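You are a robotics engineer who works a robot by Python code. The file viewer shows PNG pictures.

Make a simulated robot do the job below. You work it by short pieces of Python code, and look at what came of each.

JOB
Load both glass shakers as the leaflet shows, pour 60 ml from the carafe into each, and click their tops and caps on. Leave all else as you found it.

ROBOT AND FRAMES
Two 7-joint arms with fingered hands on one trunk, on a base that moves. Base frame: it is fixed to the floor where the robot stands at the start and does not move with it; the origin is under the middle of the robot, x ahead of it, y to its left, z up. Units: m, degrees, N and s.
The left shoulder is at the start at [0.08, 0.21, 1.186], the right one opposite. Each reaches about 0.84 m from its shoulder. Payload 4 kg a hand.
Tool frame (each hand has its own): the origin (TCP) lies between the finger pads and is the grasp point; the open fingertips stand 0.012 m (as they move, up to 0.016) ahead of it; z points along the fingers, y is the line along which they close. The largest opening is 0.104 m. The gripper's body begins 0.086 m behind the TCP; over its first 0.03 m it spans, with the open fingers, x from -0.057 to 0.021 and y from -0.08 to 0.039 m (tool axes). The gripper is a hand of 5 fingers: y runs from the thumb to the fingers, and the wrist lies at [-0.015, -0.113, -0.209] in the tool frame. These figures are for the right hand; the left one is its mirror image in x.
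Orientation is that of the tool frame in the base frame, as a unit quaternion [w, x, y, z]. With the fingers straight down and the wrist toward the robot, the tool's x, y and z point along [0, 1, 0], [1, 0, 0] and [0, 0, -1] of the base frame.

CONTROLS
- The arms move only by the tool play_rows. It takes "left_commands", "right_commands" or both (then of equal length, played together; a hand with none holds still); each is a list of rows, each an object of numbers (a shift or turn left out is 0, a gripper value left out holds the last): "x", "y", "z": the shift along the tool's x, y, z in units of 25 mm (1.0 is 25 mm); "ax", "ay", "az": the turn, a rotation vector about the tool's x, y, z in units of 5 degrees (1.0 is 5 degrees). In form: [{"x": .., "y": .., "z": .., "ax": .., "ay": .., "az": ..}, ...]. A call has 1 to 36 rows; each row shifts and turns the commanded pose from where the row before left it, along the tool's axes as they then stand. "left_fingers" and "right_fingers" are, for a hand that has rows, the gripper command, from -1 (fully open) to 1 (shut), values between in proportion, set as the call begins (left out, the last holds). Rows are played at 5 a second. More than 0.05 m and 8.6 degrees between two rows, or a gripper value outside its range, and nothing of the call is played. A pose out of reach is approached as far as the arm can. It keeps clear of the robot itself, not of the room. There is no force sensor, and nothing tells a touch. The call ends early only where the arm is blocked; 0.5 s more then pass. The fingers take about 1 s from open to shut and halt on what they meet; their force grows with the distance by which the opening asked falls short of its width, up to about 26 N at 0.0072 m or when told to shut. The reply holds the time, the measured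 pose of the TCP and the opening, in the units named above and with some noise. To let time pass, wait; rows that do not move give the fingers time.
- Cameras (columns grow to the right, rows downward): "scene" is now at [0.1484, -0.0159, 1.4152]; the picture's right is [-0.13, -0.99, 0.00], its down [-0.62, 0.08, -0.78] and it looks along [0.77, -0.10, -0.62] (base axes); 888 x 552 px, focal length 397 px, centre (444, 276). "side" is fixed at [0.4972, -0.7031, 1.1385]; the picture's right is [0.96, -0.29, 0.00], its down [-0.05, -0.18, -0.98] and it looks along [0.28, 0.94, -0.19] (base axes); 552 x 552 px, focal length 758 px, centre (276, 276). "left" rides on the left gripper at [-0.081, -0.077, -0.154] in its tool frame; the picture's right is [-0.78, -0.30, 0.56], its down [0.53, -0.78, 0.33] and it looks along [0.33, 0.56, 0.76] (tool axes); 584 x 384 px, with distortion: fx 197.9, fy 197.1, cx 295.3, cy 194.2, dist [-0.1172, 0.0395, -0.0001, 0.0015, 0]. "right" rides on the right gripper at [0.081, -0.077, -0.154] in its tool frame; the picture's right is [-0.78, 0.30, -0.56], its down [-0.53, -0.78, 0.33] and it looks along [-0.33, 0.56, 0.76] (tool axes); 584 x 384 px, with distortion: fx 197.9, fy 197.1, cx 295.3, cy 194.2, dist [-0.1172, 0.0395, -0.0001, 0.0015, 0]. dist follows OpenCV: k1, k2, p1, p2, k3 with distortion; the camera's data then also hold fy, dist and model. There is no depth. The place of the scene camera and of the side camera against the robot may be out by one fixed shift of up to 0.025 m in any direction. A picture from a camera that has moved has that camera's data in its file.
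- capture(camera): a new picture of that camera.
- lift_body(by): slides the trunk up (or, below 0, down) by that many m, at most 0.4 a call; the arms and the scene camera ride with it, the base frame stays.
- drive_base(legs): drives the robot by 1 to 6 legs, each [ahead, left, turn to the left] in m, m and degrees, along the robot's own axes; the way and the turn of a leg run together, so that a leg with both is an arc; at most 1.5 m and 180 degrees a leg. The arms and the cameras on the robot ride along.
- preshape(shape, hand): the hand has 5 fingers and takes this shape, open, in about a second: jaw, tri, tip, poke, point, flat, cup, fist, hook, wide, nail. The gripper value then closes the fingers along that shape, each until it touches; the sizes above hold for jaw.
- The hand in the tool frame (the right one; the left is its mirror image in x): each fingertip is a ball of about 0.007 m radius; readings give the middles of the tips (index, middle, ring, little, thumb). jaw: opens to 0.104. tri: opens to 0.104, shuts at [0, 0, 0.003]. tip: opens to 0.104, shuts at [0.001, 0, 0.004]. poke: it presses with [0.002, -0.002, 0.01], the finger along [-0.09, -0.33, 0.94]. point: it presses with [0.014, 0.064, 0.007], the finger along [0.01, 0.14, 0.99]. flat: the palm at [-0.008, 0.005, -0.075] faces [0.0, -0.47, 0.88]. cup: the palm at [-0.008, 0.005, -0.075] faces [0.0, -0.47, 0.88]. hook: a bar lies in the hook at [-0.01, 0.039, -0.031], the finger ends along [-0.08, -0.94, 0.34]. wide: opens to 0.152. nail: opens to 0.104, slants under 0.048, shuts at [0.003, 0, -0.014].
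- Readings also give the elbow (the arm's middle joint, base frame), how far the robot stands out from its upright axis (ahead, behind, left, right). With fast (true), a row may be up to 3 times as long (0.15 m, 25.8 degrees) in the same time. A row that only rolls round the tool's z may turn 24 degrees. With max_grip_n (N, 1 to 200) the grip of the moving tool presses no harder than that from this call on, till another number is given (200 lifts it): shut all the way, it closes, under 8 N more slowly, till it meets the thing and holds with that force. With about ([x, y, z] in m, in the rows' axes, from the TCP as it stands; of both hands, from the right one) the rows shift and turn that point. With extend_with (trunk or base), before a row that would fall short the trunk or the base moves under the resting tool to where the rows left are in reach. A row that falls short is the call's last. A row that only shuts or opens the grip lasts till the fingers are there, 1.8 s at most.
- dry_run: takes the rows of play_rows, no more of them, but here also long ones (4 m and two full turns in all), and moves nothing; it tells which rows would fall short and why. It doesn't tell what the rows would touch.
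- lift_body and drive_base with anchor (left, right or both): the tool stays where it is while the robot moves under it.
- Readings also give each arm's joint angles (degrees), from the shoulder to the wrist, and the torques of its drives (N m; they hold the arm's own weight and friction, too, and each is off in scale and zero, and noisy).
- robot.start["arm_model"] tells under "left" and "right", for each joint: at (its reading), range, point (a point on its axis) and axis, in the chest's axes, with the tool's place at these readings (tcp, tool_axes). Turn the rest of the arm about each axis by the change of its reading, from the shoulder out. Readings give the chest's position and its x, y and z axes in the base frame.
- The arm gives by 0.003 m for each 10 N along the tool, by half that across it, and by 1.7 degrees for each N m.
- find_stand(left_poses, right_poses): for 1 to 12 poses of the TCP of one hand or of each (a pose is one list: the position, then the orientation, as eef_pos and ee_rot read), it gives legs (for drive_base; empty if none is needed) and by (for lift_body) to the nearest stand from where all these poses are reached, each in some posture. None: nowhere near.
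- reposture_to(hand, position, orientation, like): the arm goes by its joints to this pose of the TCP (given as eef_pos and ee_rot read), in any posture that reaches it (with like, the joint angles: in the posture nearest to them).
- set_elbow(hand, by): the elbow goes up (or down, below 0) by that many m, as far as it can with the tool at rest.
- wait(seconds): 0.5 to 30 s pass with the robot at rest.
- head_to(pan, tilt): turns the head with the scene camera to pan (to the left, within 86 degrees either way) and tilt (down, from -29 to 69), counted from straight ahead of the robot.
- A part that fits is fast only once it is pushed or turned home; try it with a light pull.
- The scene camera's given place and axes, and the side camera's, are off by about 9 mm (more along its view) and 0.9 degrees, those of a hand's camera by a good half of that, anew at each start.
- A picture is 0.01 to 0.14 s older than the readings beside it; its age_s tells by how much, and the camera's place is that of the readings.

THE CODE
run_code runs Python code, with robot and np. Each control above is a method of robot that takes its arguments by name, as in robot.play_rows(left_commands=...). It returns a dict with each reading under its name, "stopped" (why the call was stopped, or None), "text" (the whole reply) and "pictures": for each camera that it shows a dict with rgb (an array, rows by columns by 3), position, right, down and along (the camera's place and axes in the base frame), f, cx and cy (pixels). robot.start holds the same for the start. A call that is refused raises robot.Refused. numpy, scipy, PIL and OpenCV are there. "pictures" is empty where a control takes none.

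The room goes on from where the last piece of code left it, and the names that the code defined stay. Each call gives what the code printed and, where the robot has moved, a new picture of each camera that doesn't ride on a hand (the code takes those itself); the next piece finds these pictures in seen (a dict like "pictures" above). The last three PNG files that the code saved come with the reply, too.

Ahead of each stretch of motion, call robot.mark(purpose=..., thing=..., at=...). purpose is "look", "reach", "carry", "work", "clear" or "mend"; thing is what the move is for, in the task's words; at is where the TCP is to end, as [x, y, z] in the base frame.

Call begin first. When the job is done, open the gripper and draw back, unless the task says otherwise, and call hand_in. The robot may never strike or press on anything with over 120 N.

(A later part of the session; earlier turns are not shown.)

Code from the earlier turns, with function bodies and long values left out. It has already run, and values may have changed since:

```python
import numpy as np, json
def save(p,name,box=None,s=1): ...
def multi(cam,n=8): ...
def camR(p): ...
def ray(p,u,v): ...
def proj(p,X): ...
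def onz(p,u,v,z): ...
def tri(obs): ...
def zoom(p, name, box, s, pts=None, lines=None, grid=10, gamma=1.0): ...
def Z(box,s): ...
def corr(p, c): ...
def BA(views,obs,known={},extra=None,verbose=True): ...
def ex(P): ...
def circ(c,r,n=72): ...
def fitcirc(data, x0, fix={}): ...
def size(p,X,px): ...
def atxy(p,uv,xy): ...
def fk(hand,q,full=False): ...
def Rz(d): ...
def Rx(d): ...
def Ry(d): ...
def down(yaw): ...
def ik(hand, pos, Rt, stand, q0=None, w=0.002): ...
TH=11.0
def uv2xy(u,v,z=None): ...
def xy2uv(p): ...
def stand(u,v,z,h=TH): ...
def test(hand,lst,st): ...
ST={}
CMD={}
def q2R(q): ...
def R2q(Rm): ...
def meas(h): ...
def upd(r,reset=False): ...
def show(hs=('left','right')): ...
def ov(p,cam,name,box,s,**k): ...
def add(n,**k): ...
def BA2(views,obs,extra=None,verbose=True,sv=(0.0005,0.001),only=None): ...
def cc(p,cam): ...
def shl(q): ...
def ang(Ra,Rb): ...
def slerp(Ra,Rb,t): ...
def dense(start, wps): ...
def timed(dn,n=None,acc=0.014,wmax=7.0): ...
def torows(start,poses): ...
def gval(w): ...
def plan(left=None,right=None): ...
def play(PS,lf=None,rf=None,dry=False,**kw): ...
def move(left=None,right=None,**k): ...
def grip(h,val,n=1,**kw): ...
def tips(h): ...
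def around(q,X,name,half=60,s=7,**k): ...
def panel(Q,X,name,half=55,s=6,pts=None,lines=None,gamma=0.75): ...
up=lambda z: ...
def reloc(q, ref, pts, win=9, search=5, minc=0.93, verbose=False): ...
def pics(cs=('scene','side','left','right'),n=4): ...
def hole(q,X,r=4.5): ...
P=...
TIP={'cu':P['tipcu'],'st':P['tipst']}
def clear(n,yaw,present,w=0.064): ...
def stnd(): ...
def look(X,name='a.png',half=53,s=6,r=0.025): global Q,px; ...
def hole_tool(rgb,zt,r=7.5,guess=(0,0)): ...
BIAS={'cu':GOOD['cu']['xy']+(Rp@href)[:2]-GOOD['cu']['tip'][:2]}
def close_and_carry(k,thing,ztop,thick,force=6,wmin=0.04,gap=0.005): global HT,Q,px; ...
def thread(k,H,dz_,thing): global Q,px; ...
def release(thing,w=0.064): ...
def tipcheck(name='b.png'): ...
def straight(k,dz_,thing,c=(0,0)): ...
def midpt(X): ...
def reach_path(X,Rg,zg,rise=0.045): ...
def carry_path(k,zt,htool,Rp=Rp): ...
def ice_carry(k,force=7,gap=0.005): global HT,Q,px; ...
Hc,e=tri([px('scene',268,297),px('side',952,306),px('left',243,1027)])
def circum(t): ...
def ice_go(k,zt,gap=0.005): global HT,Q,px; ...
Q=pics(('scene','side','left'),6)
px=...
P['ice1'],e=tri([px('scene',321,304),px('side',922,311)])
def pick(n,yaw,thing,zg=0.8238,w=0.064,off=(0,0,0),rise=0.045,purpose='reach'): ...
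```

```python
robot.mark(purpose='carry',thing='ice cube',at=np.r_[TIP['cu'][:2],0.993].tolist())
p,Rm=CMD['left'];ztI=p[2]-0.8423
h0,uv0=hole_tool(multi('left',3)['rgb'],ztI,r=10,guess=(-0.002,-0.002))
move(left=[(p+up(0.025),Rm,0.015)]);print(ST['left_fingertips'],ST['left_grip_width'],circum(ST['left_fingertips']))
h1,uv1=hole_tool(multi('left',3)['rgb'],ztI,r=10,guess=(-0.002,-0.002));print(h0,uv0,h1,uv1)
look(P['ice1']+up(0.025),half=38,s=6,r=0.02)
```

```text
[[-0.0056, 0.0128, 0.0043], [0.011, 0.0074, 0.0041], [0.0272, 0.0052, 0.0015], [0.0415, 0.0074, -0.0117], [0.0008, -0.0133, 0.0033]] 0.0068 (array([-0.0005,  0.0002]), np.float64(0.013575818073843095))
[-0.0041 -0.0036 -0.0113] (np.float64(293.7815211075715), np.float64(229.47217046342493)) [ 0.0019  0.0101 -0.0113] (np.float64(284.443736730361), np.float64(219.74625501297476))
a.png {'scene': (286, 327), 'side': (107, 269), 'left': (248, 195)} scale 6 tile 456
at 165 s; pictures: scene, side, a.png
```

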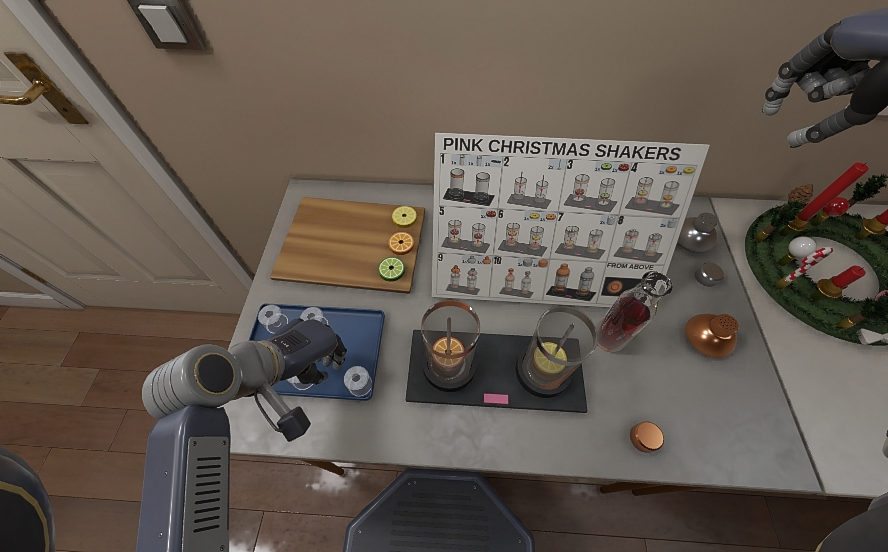

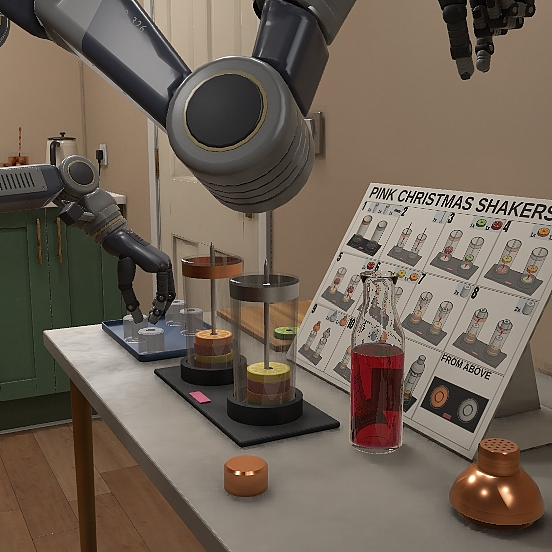

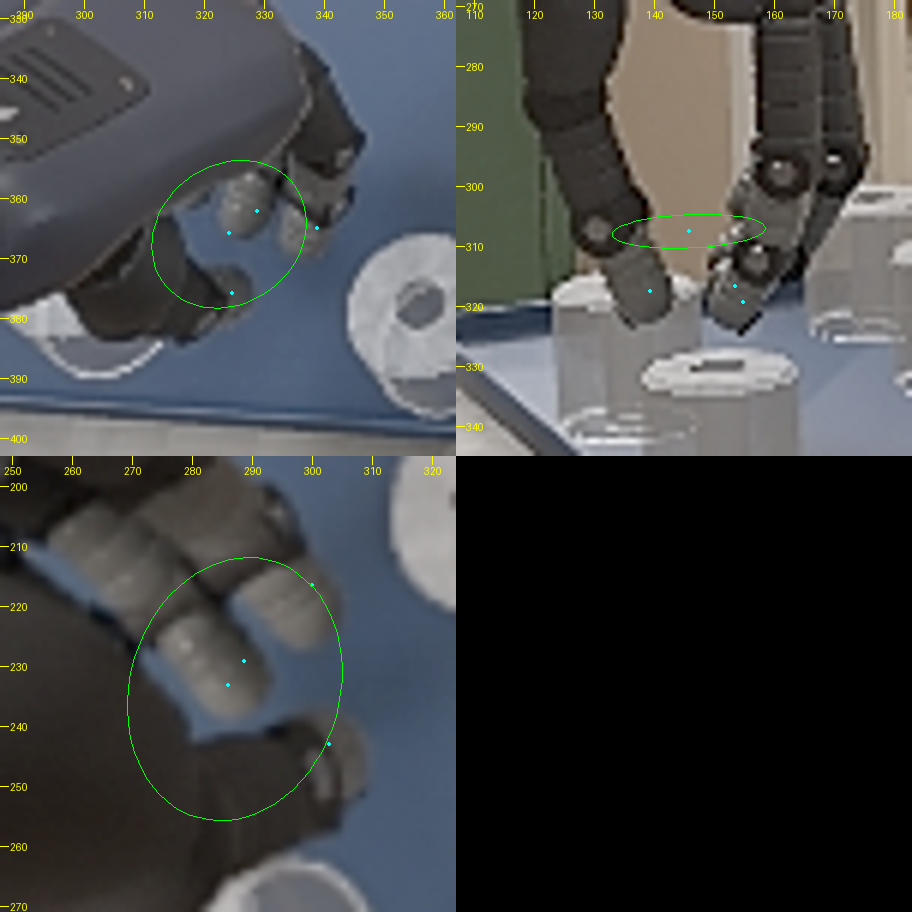

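```python
Q=pics(('scene','side'),6)
px=panel(Q,uv2xy(0.705,0.305,0.8425),'a.png',half=38,s=8,pts=[P['ice2'],P['ice4'],P['ice3']],gamma=.9)
```

```text
a.png {'scene': (318, 338), 'side': (113, 292)} scale 8 tile 608
at 165 s; pictures: a.png
```

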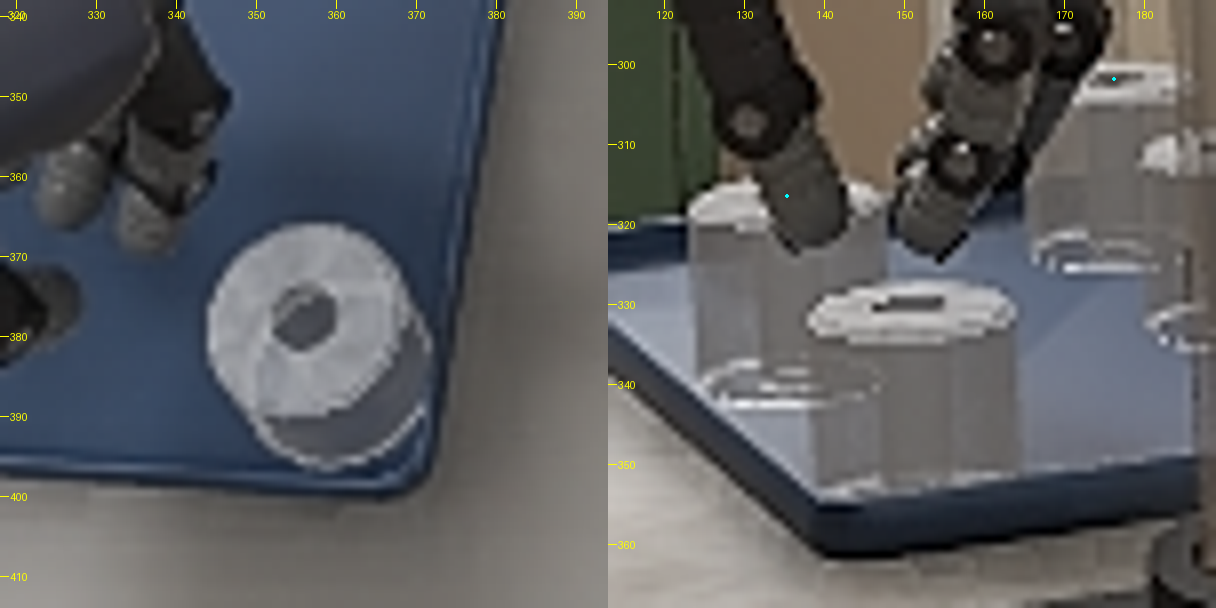

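```python
P['ice1'],e=tri([px('scene',304,317),px('side',909,303)]);print(P['ice1'],xy2uv(P['ice1']),e)
Rg=down(TH-40);t=np.r_[(P['ice1']-Rg@np.array([0.0028,-0.003,0]))[:2],0]
robot.mark(purpose='mend',thing='ice cube',at=(t+up(0.834)).tolist())
move(left=[(t+up(0.872),Rg,0.025)])
upd(robot.preshape(shape='tip',hand='left'))
move(left=[(t+up(0.834),Rg,0.01)],lf=gval(0.052));show(['left']);print(ST['left_fingertips'])
Q=pics(('scene','side','left'),8)
px=panel(Q,P['ice1']-up(0.008),'a.png',half=40,s=8,pts=np.r_[tips('left')[[0,4]],[P['ice1']]],gamma=.8)
```

```text
[0.6324 0.4341 0.8429] [0.7036 0.3054] [0.0001 0.0001]
left pos [0.6341 0.4309 0.8348] uv [0.7047 0.302 ] err mm [0.4 0.7 0.8] deg [ 0.12 -0.2   0.08] w 0.0468 
   q [13.9, -25.1, -5.0, 113.5, 28.1, -65.5, -56.7] elbow [0.328 0.338] 1.0337
t 168.4 base [0.3565, 0.2347, 11.4] chest [0.357, 0.23, 1.2952]
[[-0.0009, 0.0299, 0.0047], [0.0088, -0.0037, -0.0482], [0.025, -0.0079, -0.0562], [0.0354, -0.0079, -0.063], [0.0002, -0.0314, 0.0021]]
a.png {'scene': (316, 339), 'side': (110, 294), 'left': (256, 192)} scale 8 tile 640
at 168 s; pictures: scene, side, a.png
```

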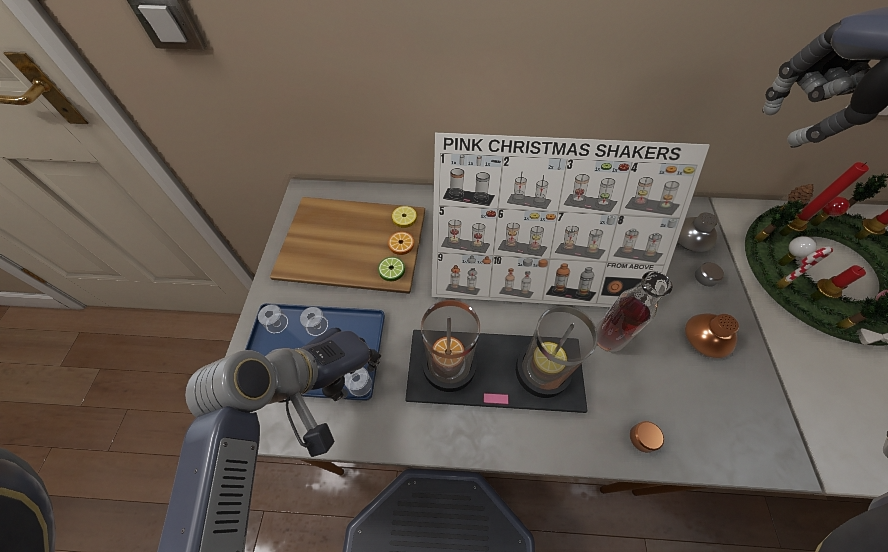

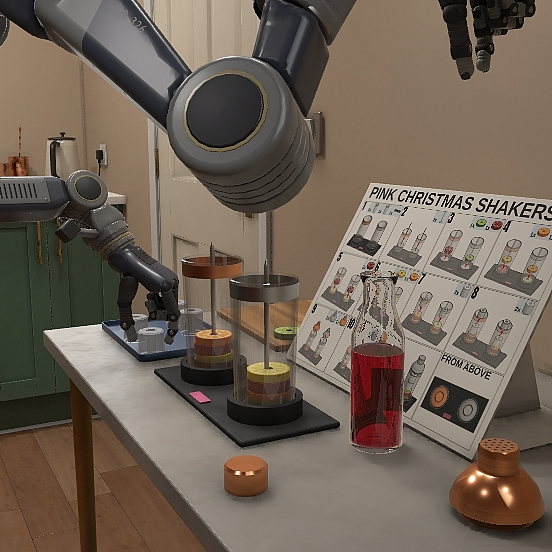

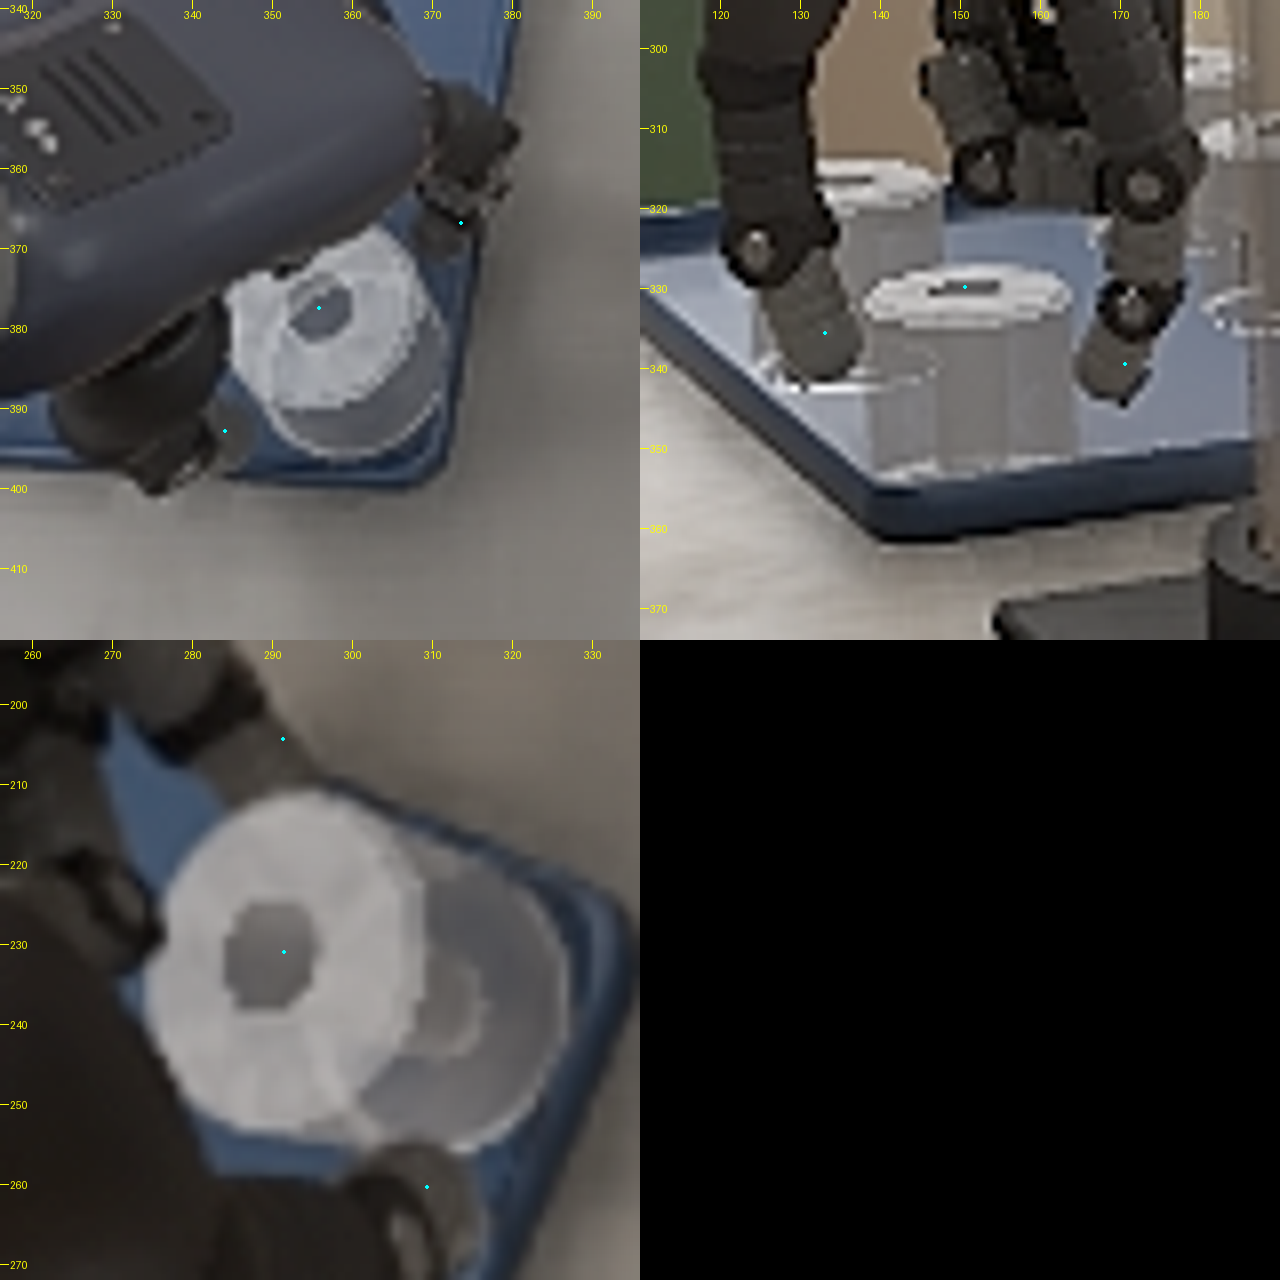

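```python
p,Rm=CMD['left']
Xi,e=tri([px('scene',448,230),px('side',1110,366)]);Xt,e2=tri([px('scene',218,437),px('side',822,344)])
print('index',Rm.T@(Xi-p),e,'thumb',Rm.T@(Xt-p),e2,'ice',Rm.T@(P['ice1']-p))
print(hole_tool(Q['left']['rgb'],p[2]-0.8425,r=10,guess=(0.002,-0.002)))
```

```text
index [0.001  0.0269 0.0045] [0.0002 0.0002] thumb [ 0.0023 -0.0329  0.004 ] [0.0002 0.0002] ice [ 0.0028 -0.003  -0.0089]
(array([ 0.0025, -0.0024, -0.0085]), (np.float64(289.5583493797859), np.float64(232.30775603421245)))
at 168 s; pictures: none, as the robot has not moved
```

```python
move(left=[(p+Rm@[0.001,0,0],Rm,0.01)])
ztI=p[2]-0.8425
def ht(g=(0.002,-0.002)): return hole_tool(multi('left',4)['rgb'],ztI,r=10,guess=g)
print('before',ht())
grip('left',1.0,max_grip_n=7.5);print(ST['left_fingertips'],ST['left_grip_width'],ST['clock'])
print('after',ht())
look(P['ice1'],half=38,s=6,r=0.02)
```

```text
before (array([ 0.0014, -0.002 , -0.0085]), (np.float64(290.350714189764), np.float64(231.36710249406707)))
[[0.0001, 0.0228, 0.0047], [0.0089, -0.0025, -0.0518], [0.0238, -0.0079, -0.0615], [0.035, -0.0079, -0.0665], [-0.0003, -0.0248, 0.0036]] 0.0325 170.6
after (array([ 0.0012, -0.0022, -0.0085]), (np.float64(290.58540124370745), np.float64(231.43858454249334)))
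a.png {'scene': (317, 339), 'side': (112, 291), 'left': (254, 191)} scale 6 tile 456
at 171 s; pictures: scene, side, a.png
```

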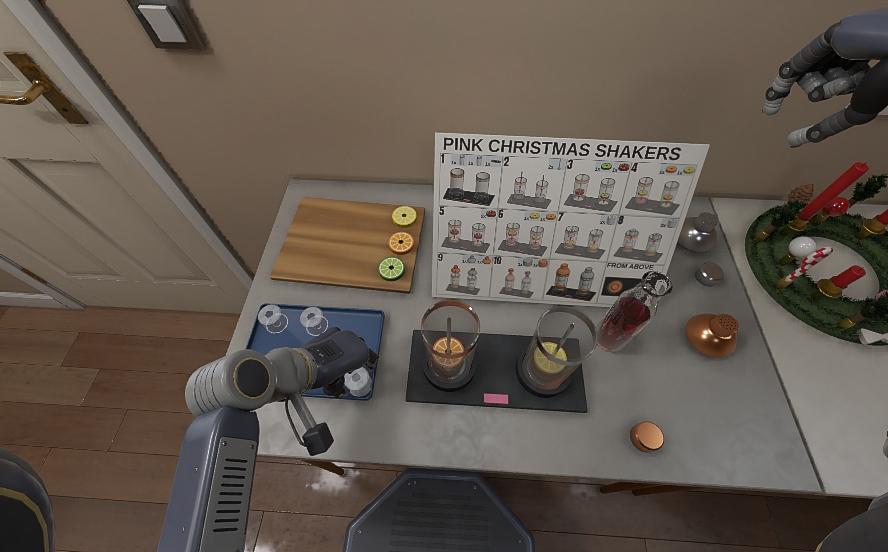

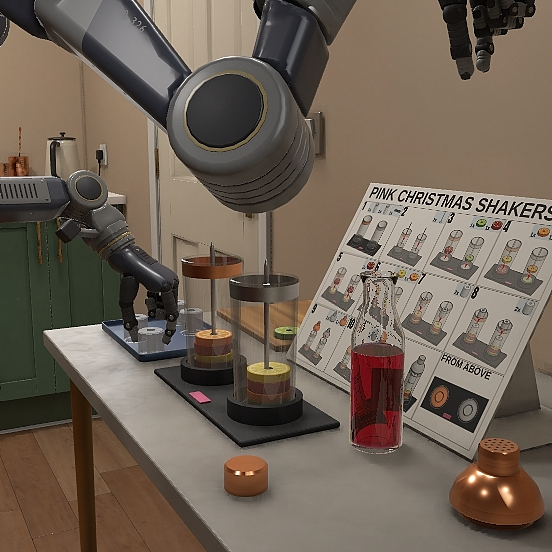

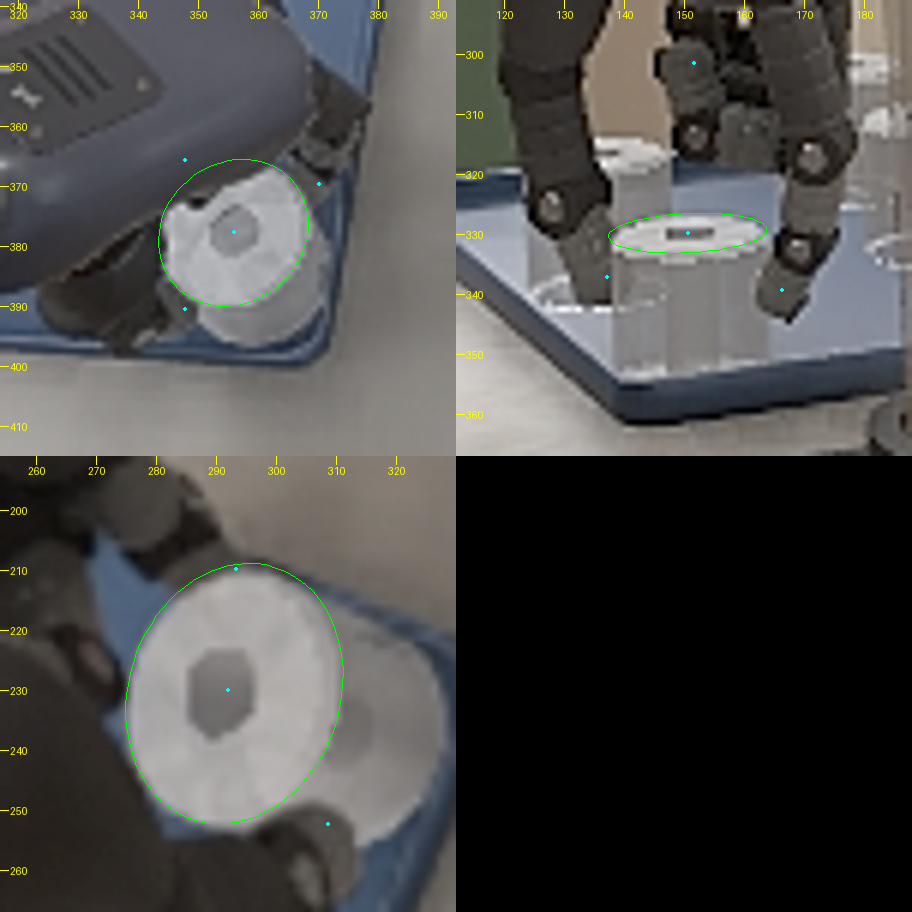

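```python
robot.mark(purpose='carry',thing='ice cube',at=np.r_[TIP['cu'][:2],0.993].tolist())
p,Rm=CMD['left']
play({'left':plan(left=[(p+up(0.02),Rm,0.015)])['left']+[(p+up(0.02),Rm)]*5});print(ST['left_fingertips'],ST['left_grip_width'],ST['clock'])
print('after',ht())
look(P['ice1']+up(0.02),half=38,s=6,r=0.02)
```

```text
[[0.0001, 0.0228, 0.0047], [0.0083, -0.0018, -0.0592], [0.0248, -0.0051, -0.0649], [0.0367, -0.0054, -0.0706], [-0.0003, -0.0248, 0.0036]] 0.0313 172.4
after (array([ 0.0012, -0.0023, -0.0085]), (np.float64(290.6060830511663), np.float64(231.5211625282167)))
a.png {'scene': (315, 335), 'side': (112, 279), 'left': (252, 192)} scale 6 tile 456
at 172 s; pictures: scene, side, a.png
```

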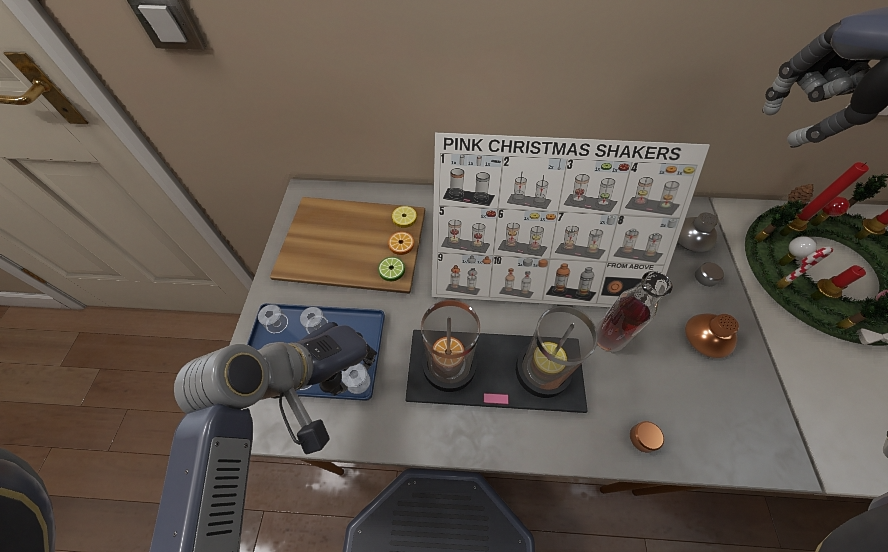

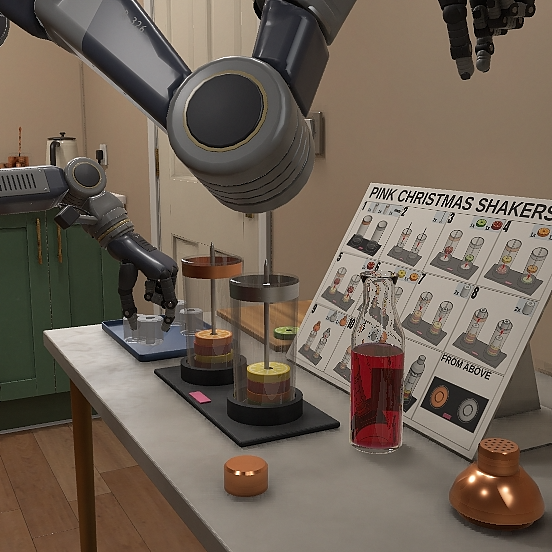

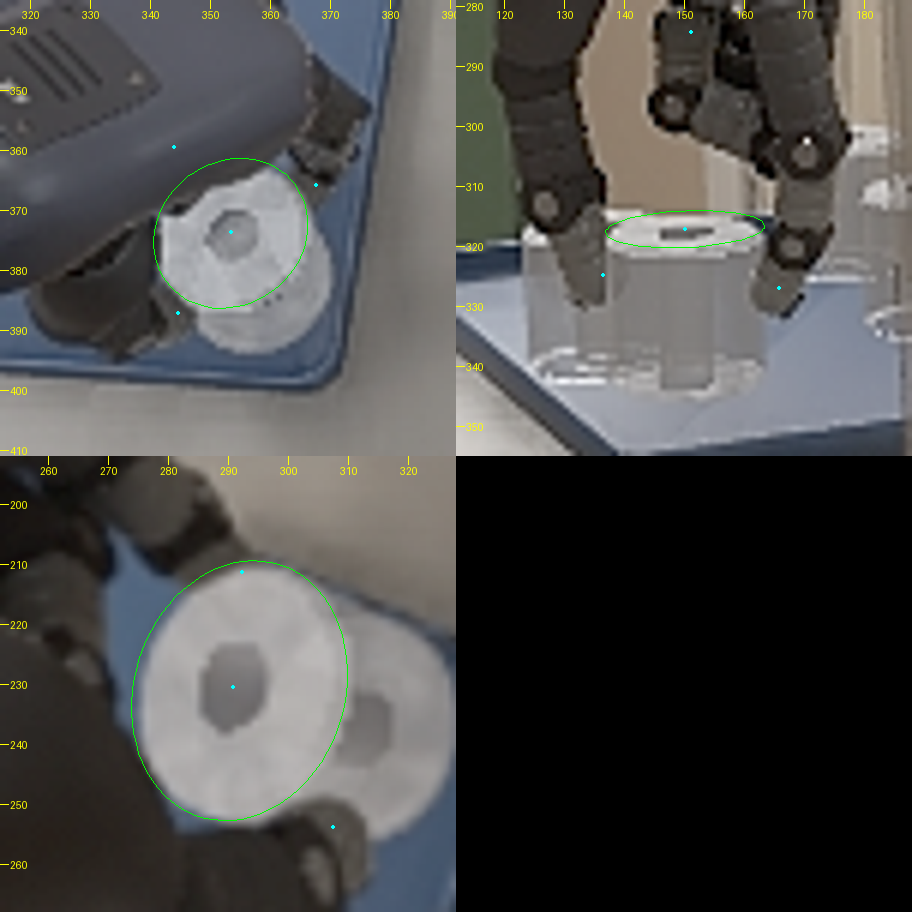

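```python
ice_go('cu',ztI);print(ht())
```

```text
hole in tool [ 0.0011 -0.0023 -0.0085] (np.float64(290.61467679912107), np.float64(231.4912561801868))
left pos [0.7075 0.2964 1.0302] uv [0.7511 0.156 ] err mm [1.3 1.2 0.2] deg [-0.03 -0.25  0.11] w 0.0311 
   q [-6.5, 18.6, -21.0, 120.6, 25.8, -102.8, -18.1] elbow [0.551 0.367] 1.0062
t 175.3 base [0.3565, 0.2347, 11.4] chest [0.3574, 0.23, 1.2964]
a.png {'scene': (406, 267), 'side': (169, 183), 'left': (264, 195)} scale 7 tile 588
(array([ 0.0018, -0.0026, -0.0085]), (np.float64(290.1752506613541), np.float64(232.0886051144714)))
at 175 s; pictures: scene, side, a.png
```

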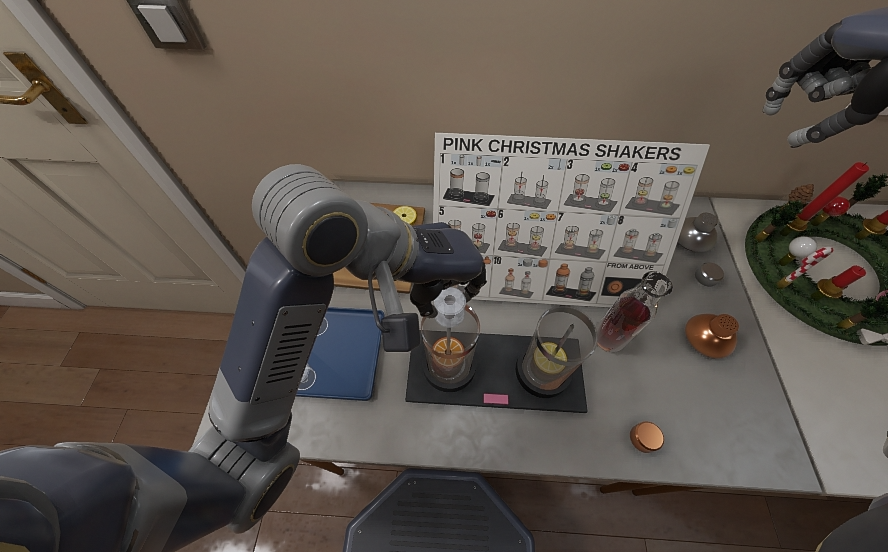

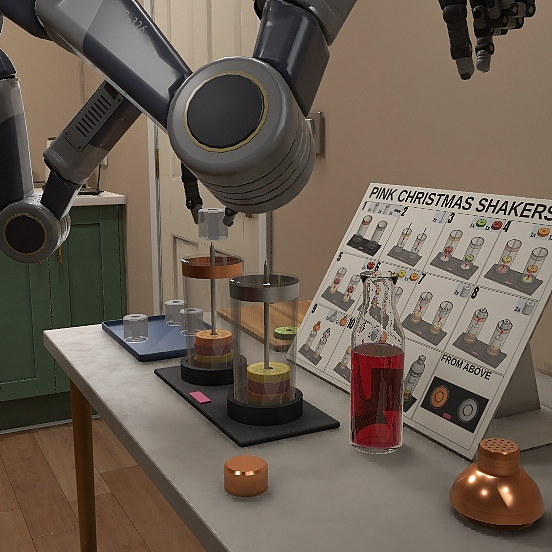

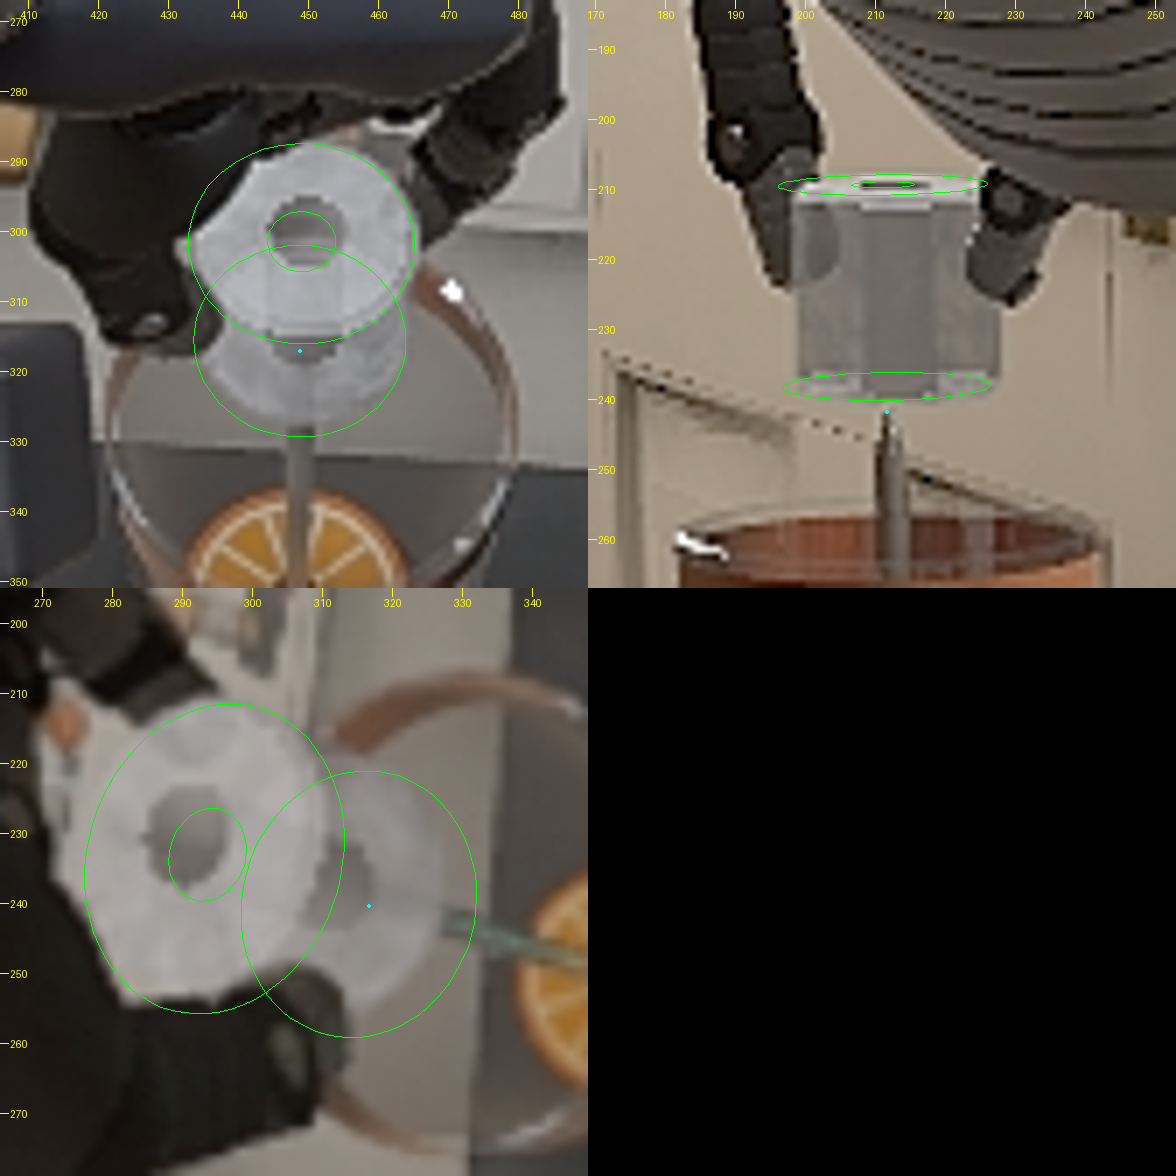

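```python
def ice_thread(k,c):
    p0,Rm=CMD['left'];p1=p0+[c[0],c[1],0]
    robot.mark(purpose='carry',thing='ice cube',at=(p1-up(0.04)).tolist())
    move(left=[(p1-up(0.006),Rm,0.01,0.004),(p1-up(0.04),Rm,0.012)])
def ice_reach(n,yaw=-40):
    global ztI
    pick(n,yaw,'ice cube',zg=0.834,w=0.054,off=(-0.0018,0.003,0));ztI=0.834-0.8425
    print('LT',ht());look(P[n],half=40,s=6,r=0.02)
ice_thread('cu',(-0.002,0));release('ice cube',w=0.054);BIAS['cu']+=[-0.0015,0]
ice_reach('ice2');tipcheck()
```

```text
left pos [0.6215 0.53   0.8354] uv [0.7112 0.4017] err mm [0.1 1.3 1.4] deg [ 0.14  0.22 -0.33] w 0.0544 
   q [25.0, -15.5, 7.9, 107.7, 37.6, -81.9, -75.0] elbow [0.383 0.323] 1.0119
t 181.5 base [0.3565, 0.2347, 11.4] chest [0.3565, 0.2303, 1.2958]
LT (array([ 0.0006, -0.0015, -0.0085]), (np.float64(290.81883399927347), np.float64(230.4553668725027)))
a.png {'scene': (257, 330), 'side': (95, 276), 'left': (251, 188)} scale 6 tile 480
at 181 s; pictures: scene, side, a.png, b.png
```

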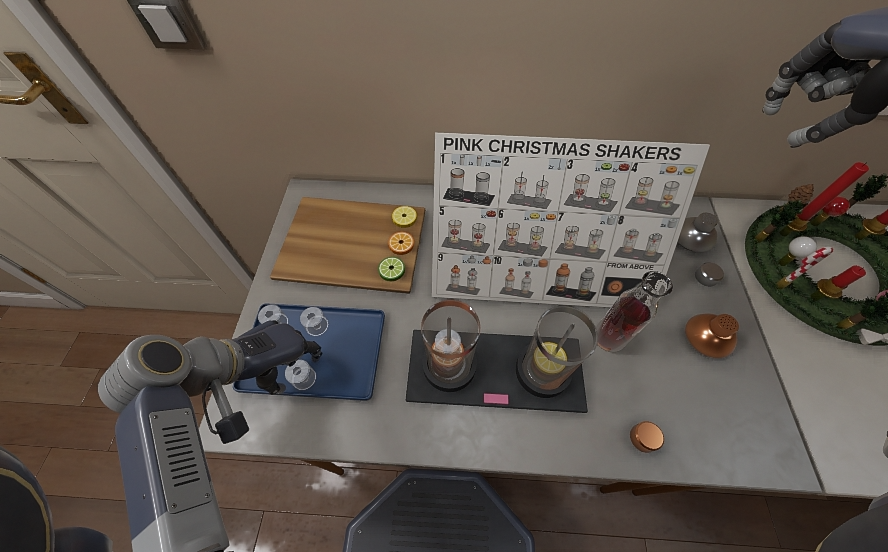

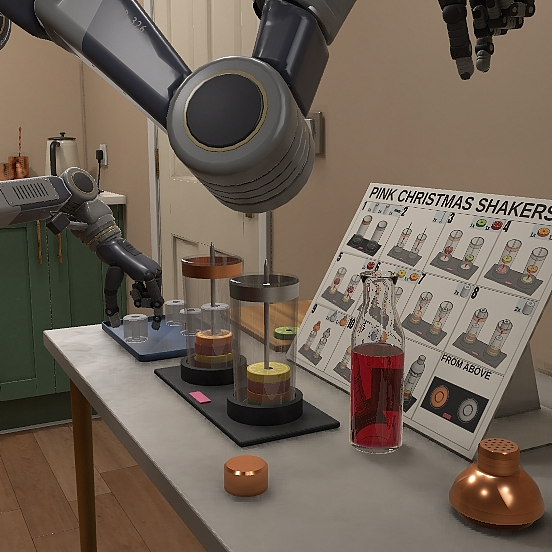

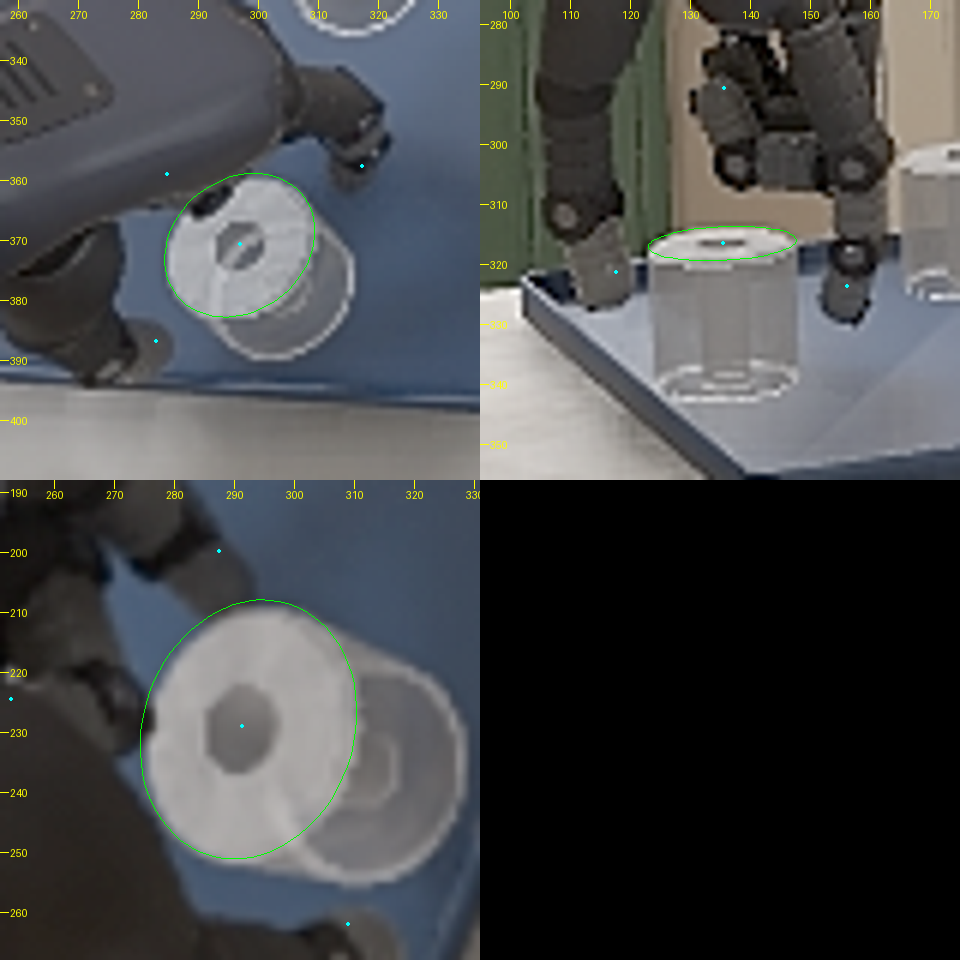

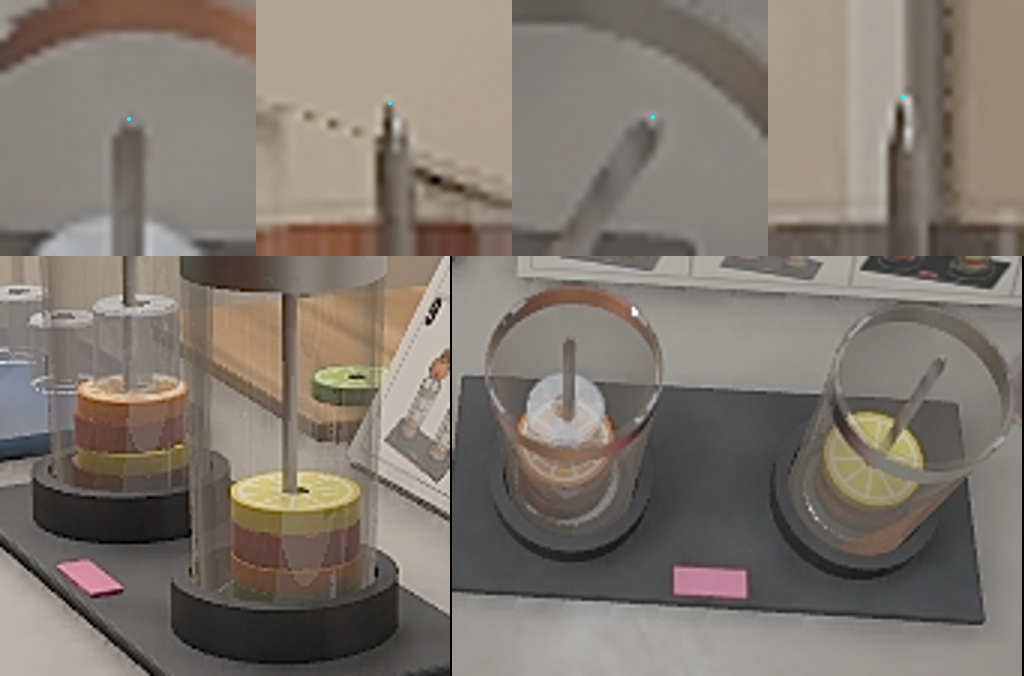

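```python
def ice_grab(k):
    h,uv=ht();p,Rm=CMD['left'];dx=h[0]-0.0013
    if abs(dx)>0.003:raise RuntimeError('far off')
    if abs(dx)>0.0005:move(left=[(p+Rm@[dx,0,0],Rm,0.01)])
    h0,_=ht();grip('left',1.0,max_grip_n=7.5);h1,_=ht();print('before',h0,'after',h1,ST['left_grip_width'],ST['left_fingertips'][0],ST['left_fingertips'][4])
    if abs(h1[0]-0.0013)>0.0018 or ST['left_grip_width']<0.028:raise RuntimeError('moved')
    ice_go(k,ztI);print(ht())
ice_grab('st')
```

```text
before [ 0.0014 -0.002  -0.0085] after [ 0.0019 -0.0024 -0.0085] 0.0347 [0.0004, 0.0228, 0.0045] [0.0, -0.0259, 0.0035]
hole in tool [ 0.0019 -0.0024 -0.0085] (np.float64(289.9854744857124), np.float64(232.03124662008696))
left pos [0.7345 0.1337 1.0308] uv [ 0.7465 -0.0089] err mm [-0.8  0.   0.7] deg [ 0.04 -0.11 -0.04] w 0.0336 
   q [-22.3, 37.2, -37.4, 98.8, 21.0, -89.8, 8.1] elbow [0.632 0.319] 1.048
t 187.2 base [0.3565, 0.2347, 11.4] chest [0.3572, 0.2296, 1.2944]
a.png {'scene': (535, 274), 'side': (223, 198), 'left': (262, 194)} scale 7 tile 588
(array([ 0.0024, -0.003 , -0.0085]), (np.float64(289.7492841830693), np.float64(232.8467402221656)))
at 187 s; pictures: scene, side, a.png
```

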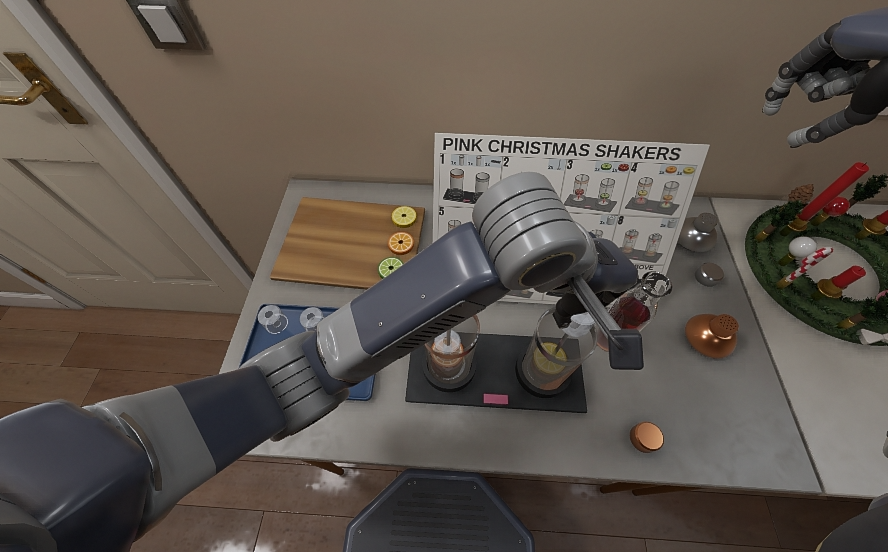

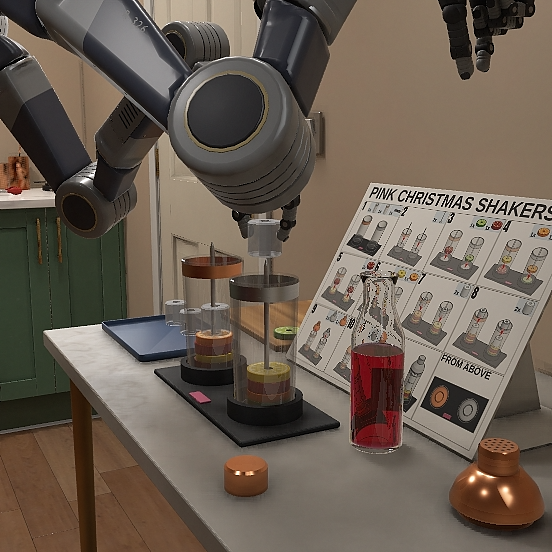

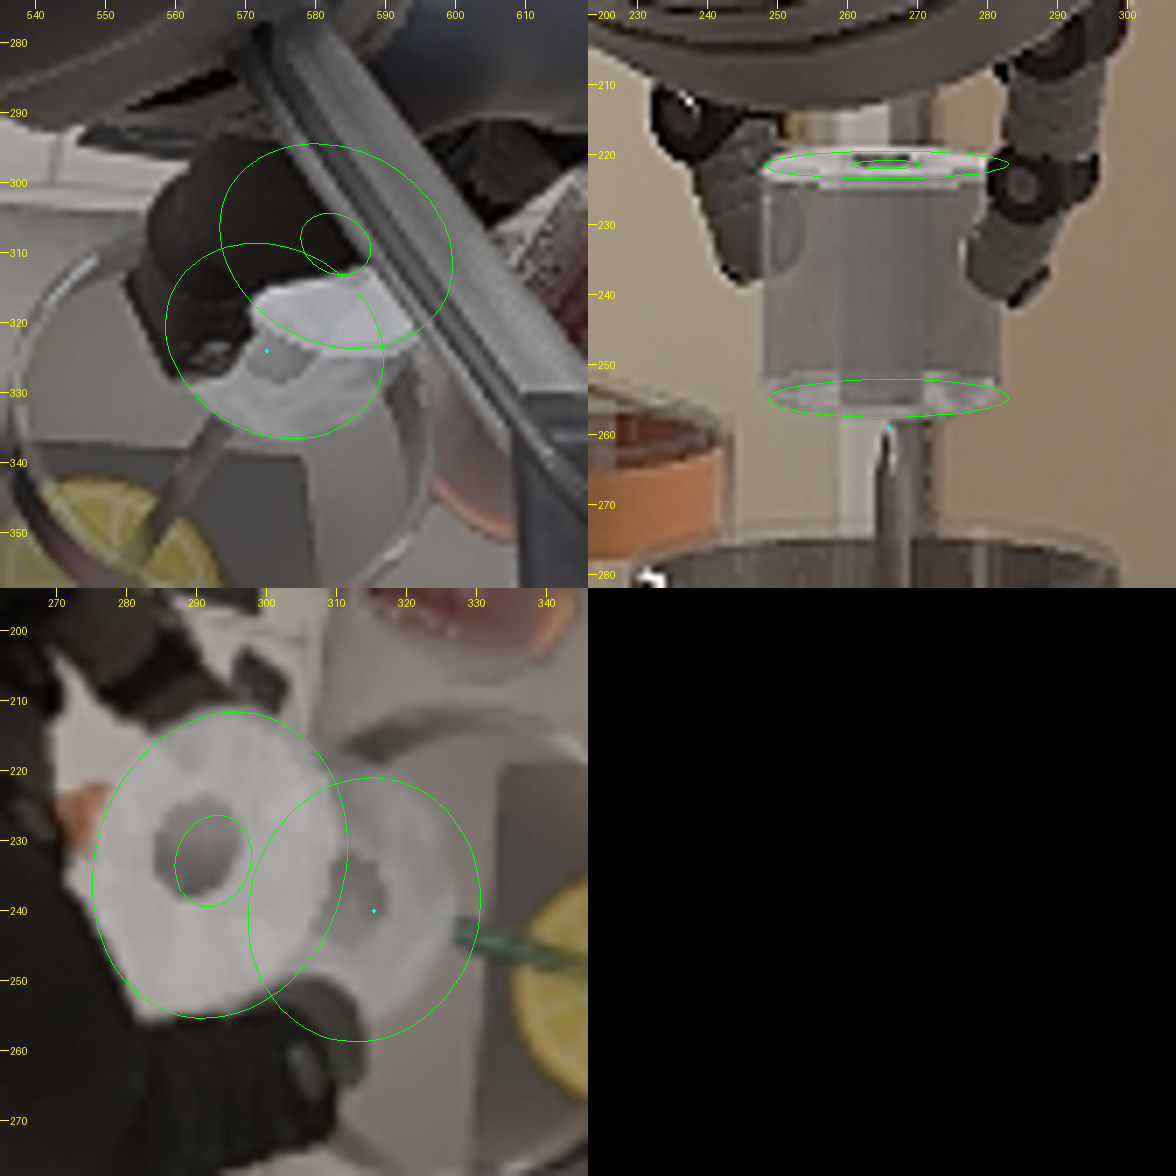

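```python
ice_thread('st',(0.001,0));release('ice cube',w=0.054)
def ice_reach(n,yaw=-40,ox=-0.0022):
    global ztI
    pick(n,yaw,'ice cube',zg=0.834,w=0.054,off=(ox,0.003,0));ztI=0.834-0.8425
    print('LT',ht());look(P[n],half=40,s=5,r=0.02)
ice_reach('ice4');tipcheck()
```

```text
left pos [0.7173 0.5492 0.8353] uv [0.8089 0.4022] err mm [-0.4  2.   1.3] deg [-0.26 -0.02 -0.07] w 0.0538 
   q [33.8, 1.5, -10.1, 94.1, 34.0, -79.5, -65.6] elbow [0.462 0.364] 0.9974
t 194.4 base [0.3565, 0.2347, 11.4] chest [0.356, 0.2313, 1.2955]
LT (array([ 0.0021, -0.0014, -0.0085]), (np.float64(289.5680628272251), np.float64(231.09645142524724)))
a.png {'scene': (271, 276), 'side': (151, 269), 'left': (251, 190)} scale 5 tile 400
at 194 s; pictures: scene, side, a.png, b.png
```

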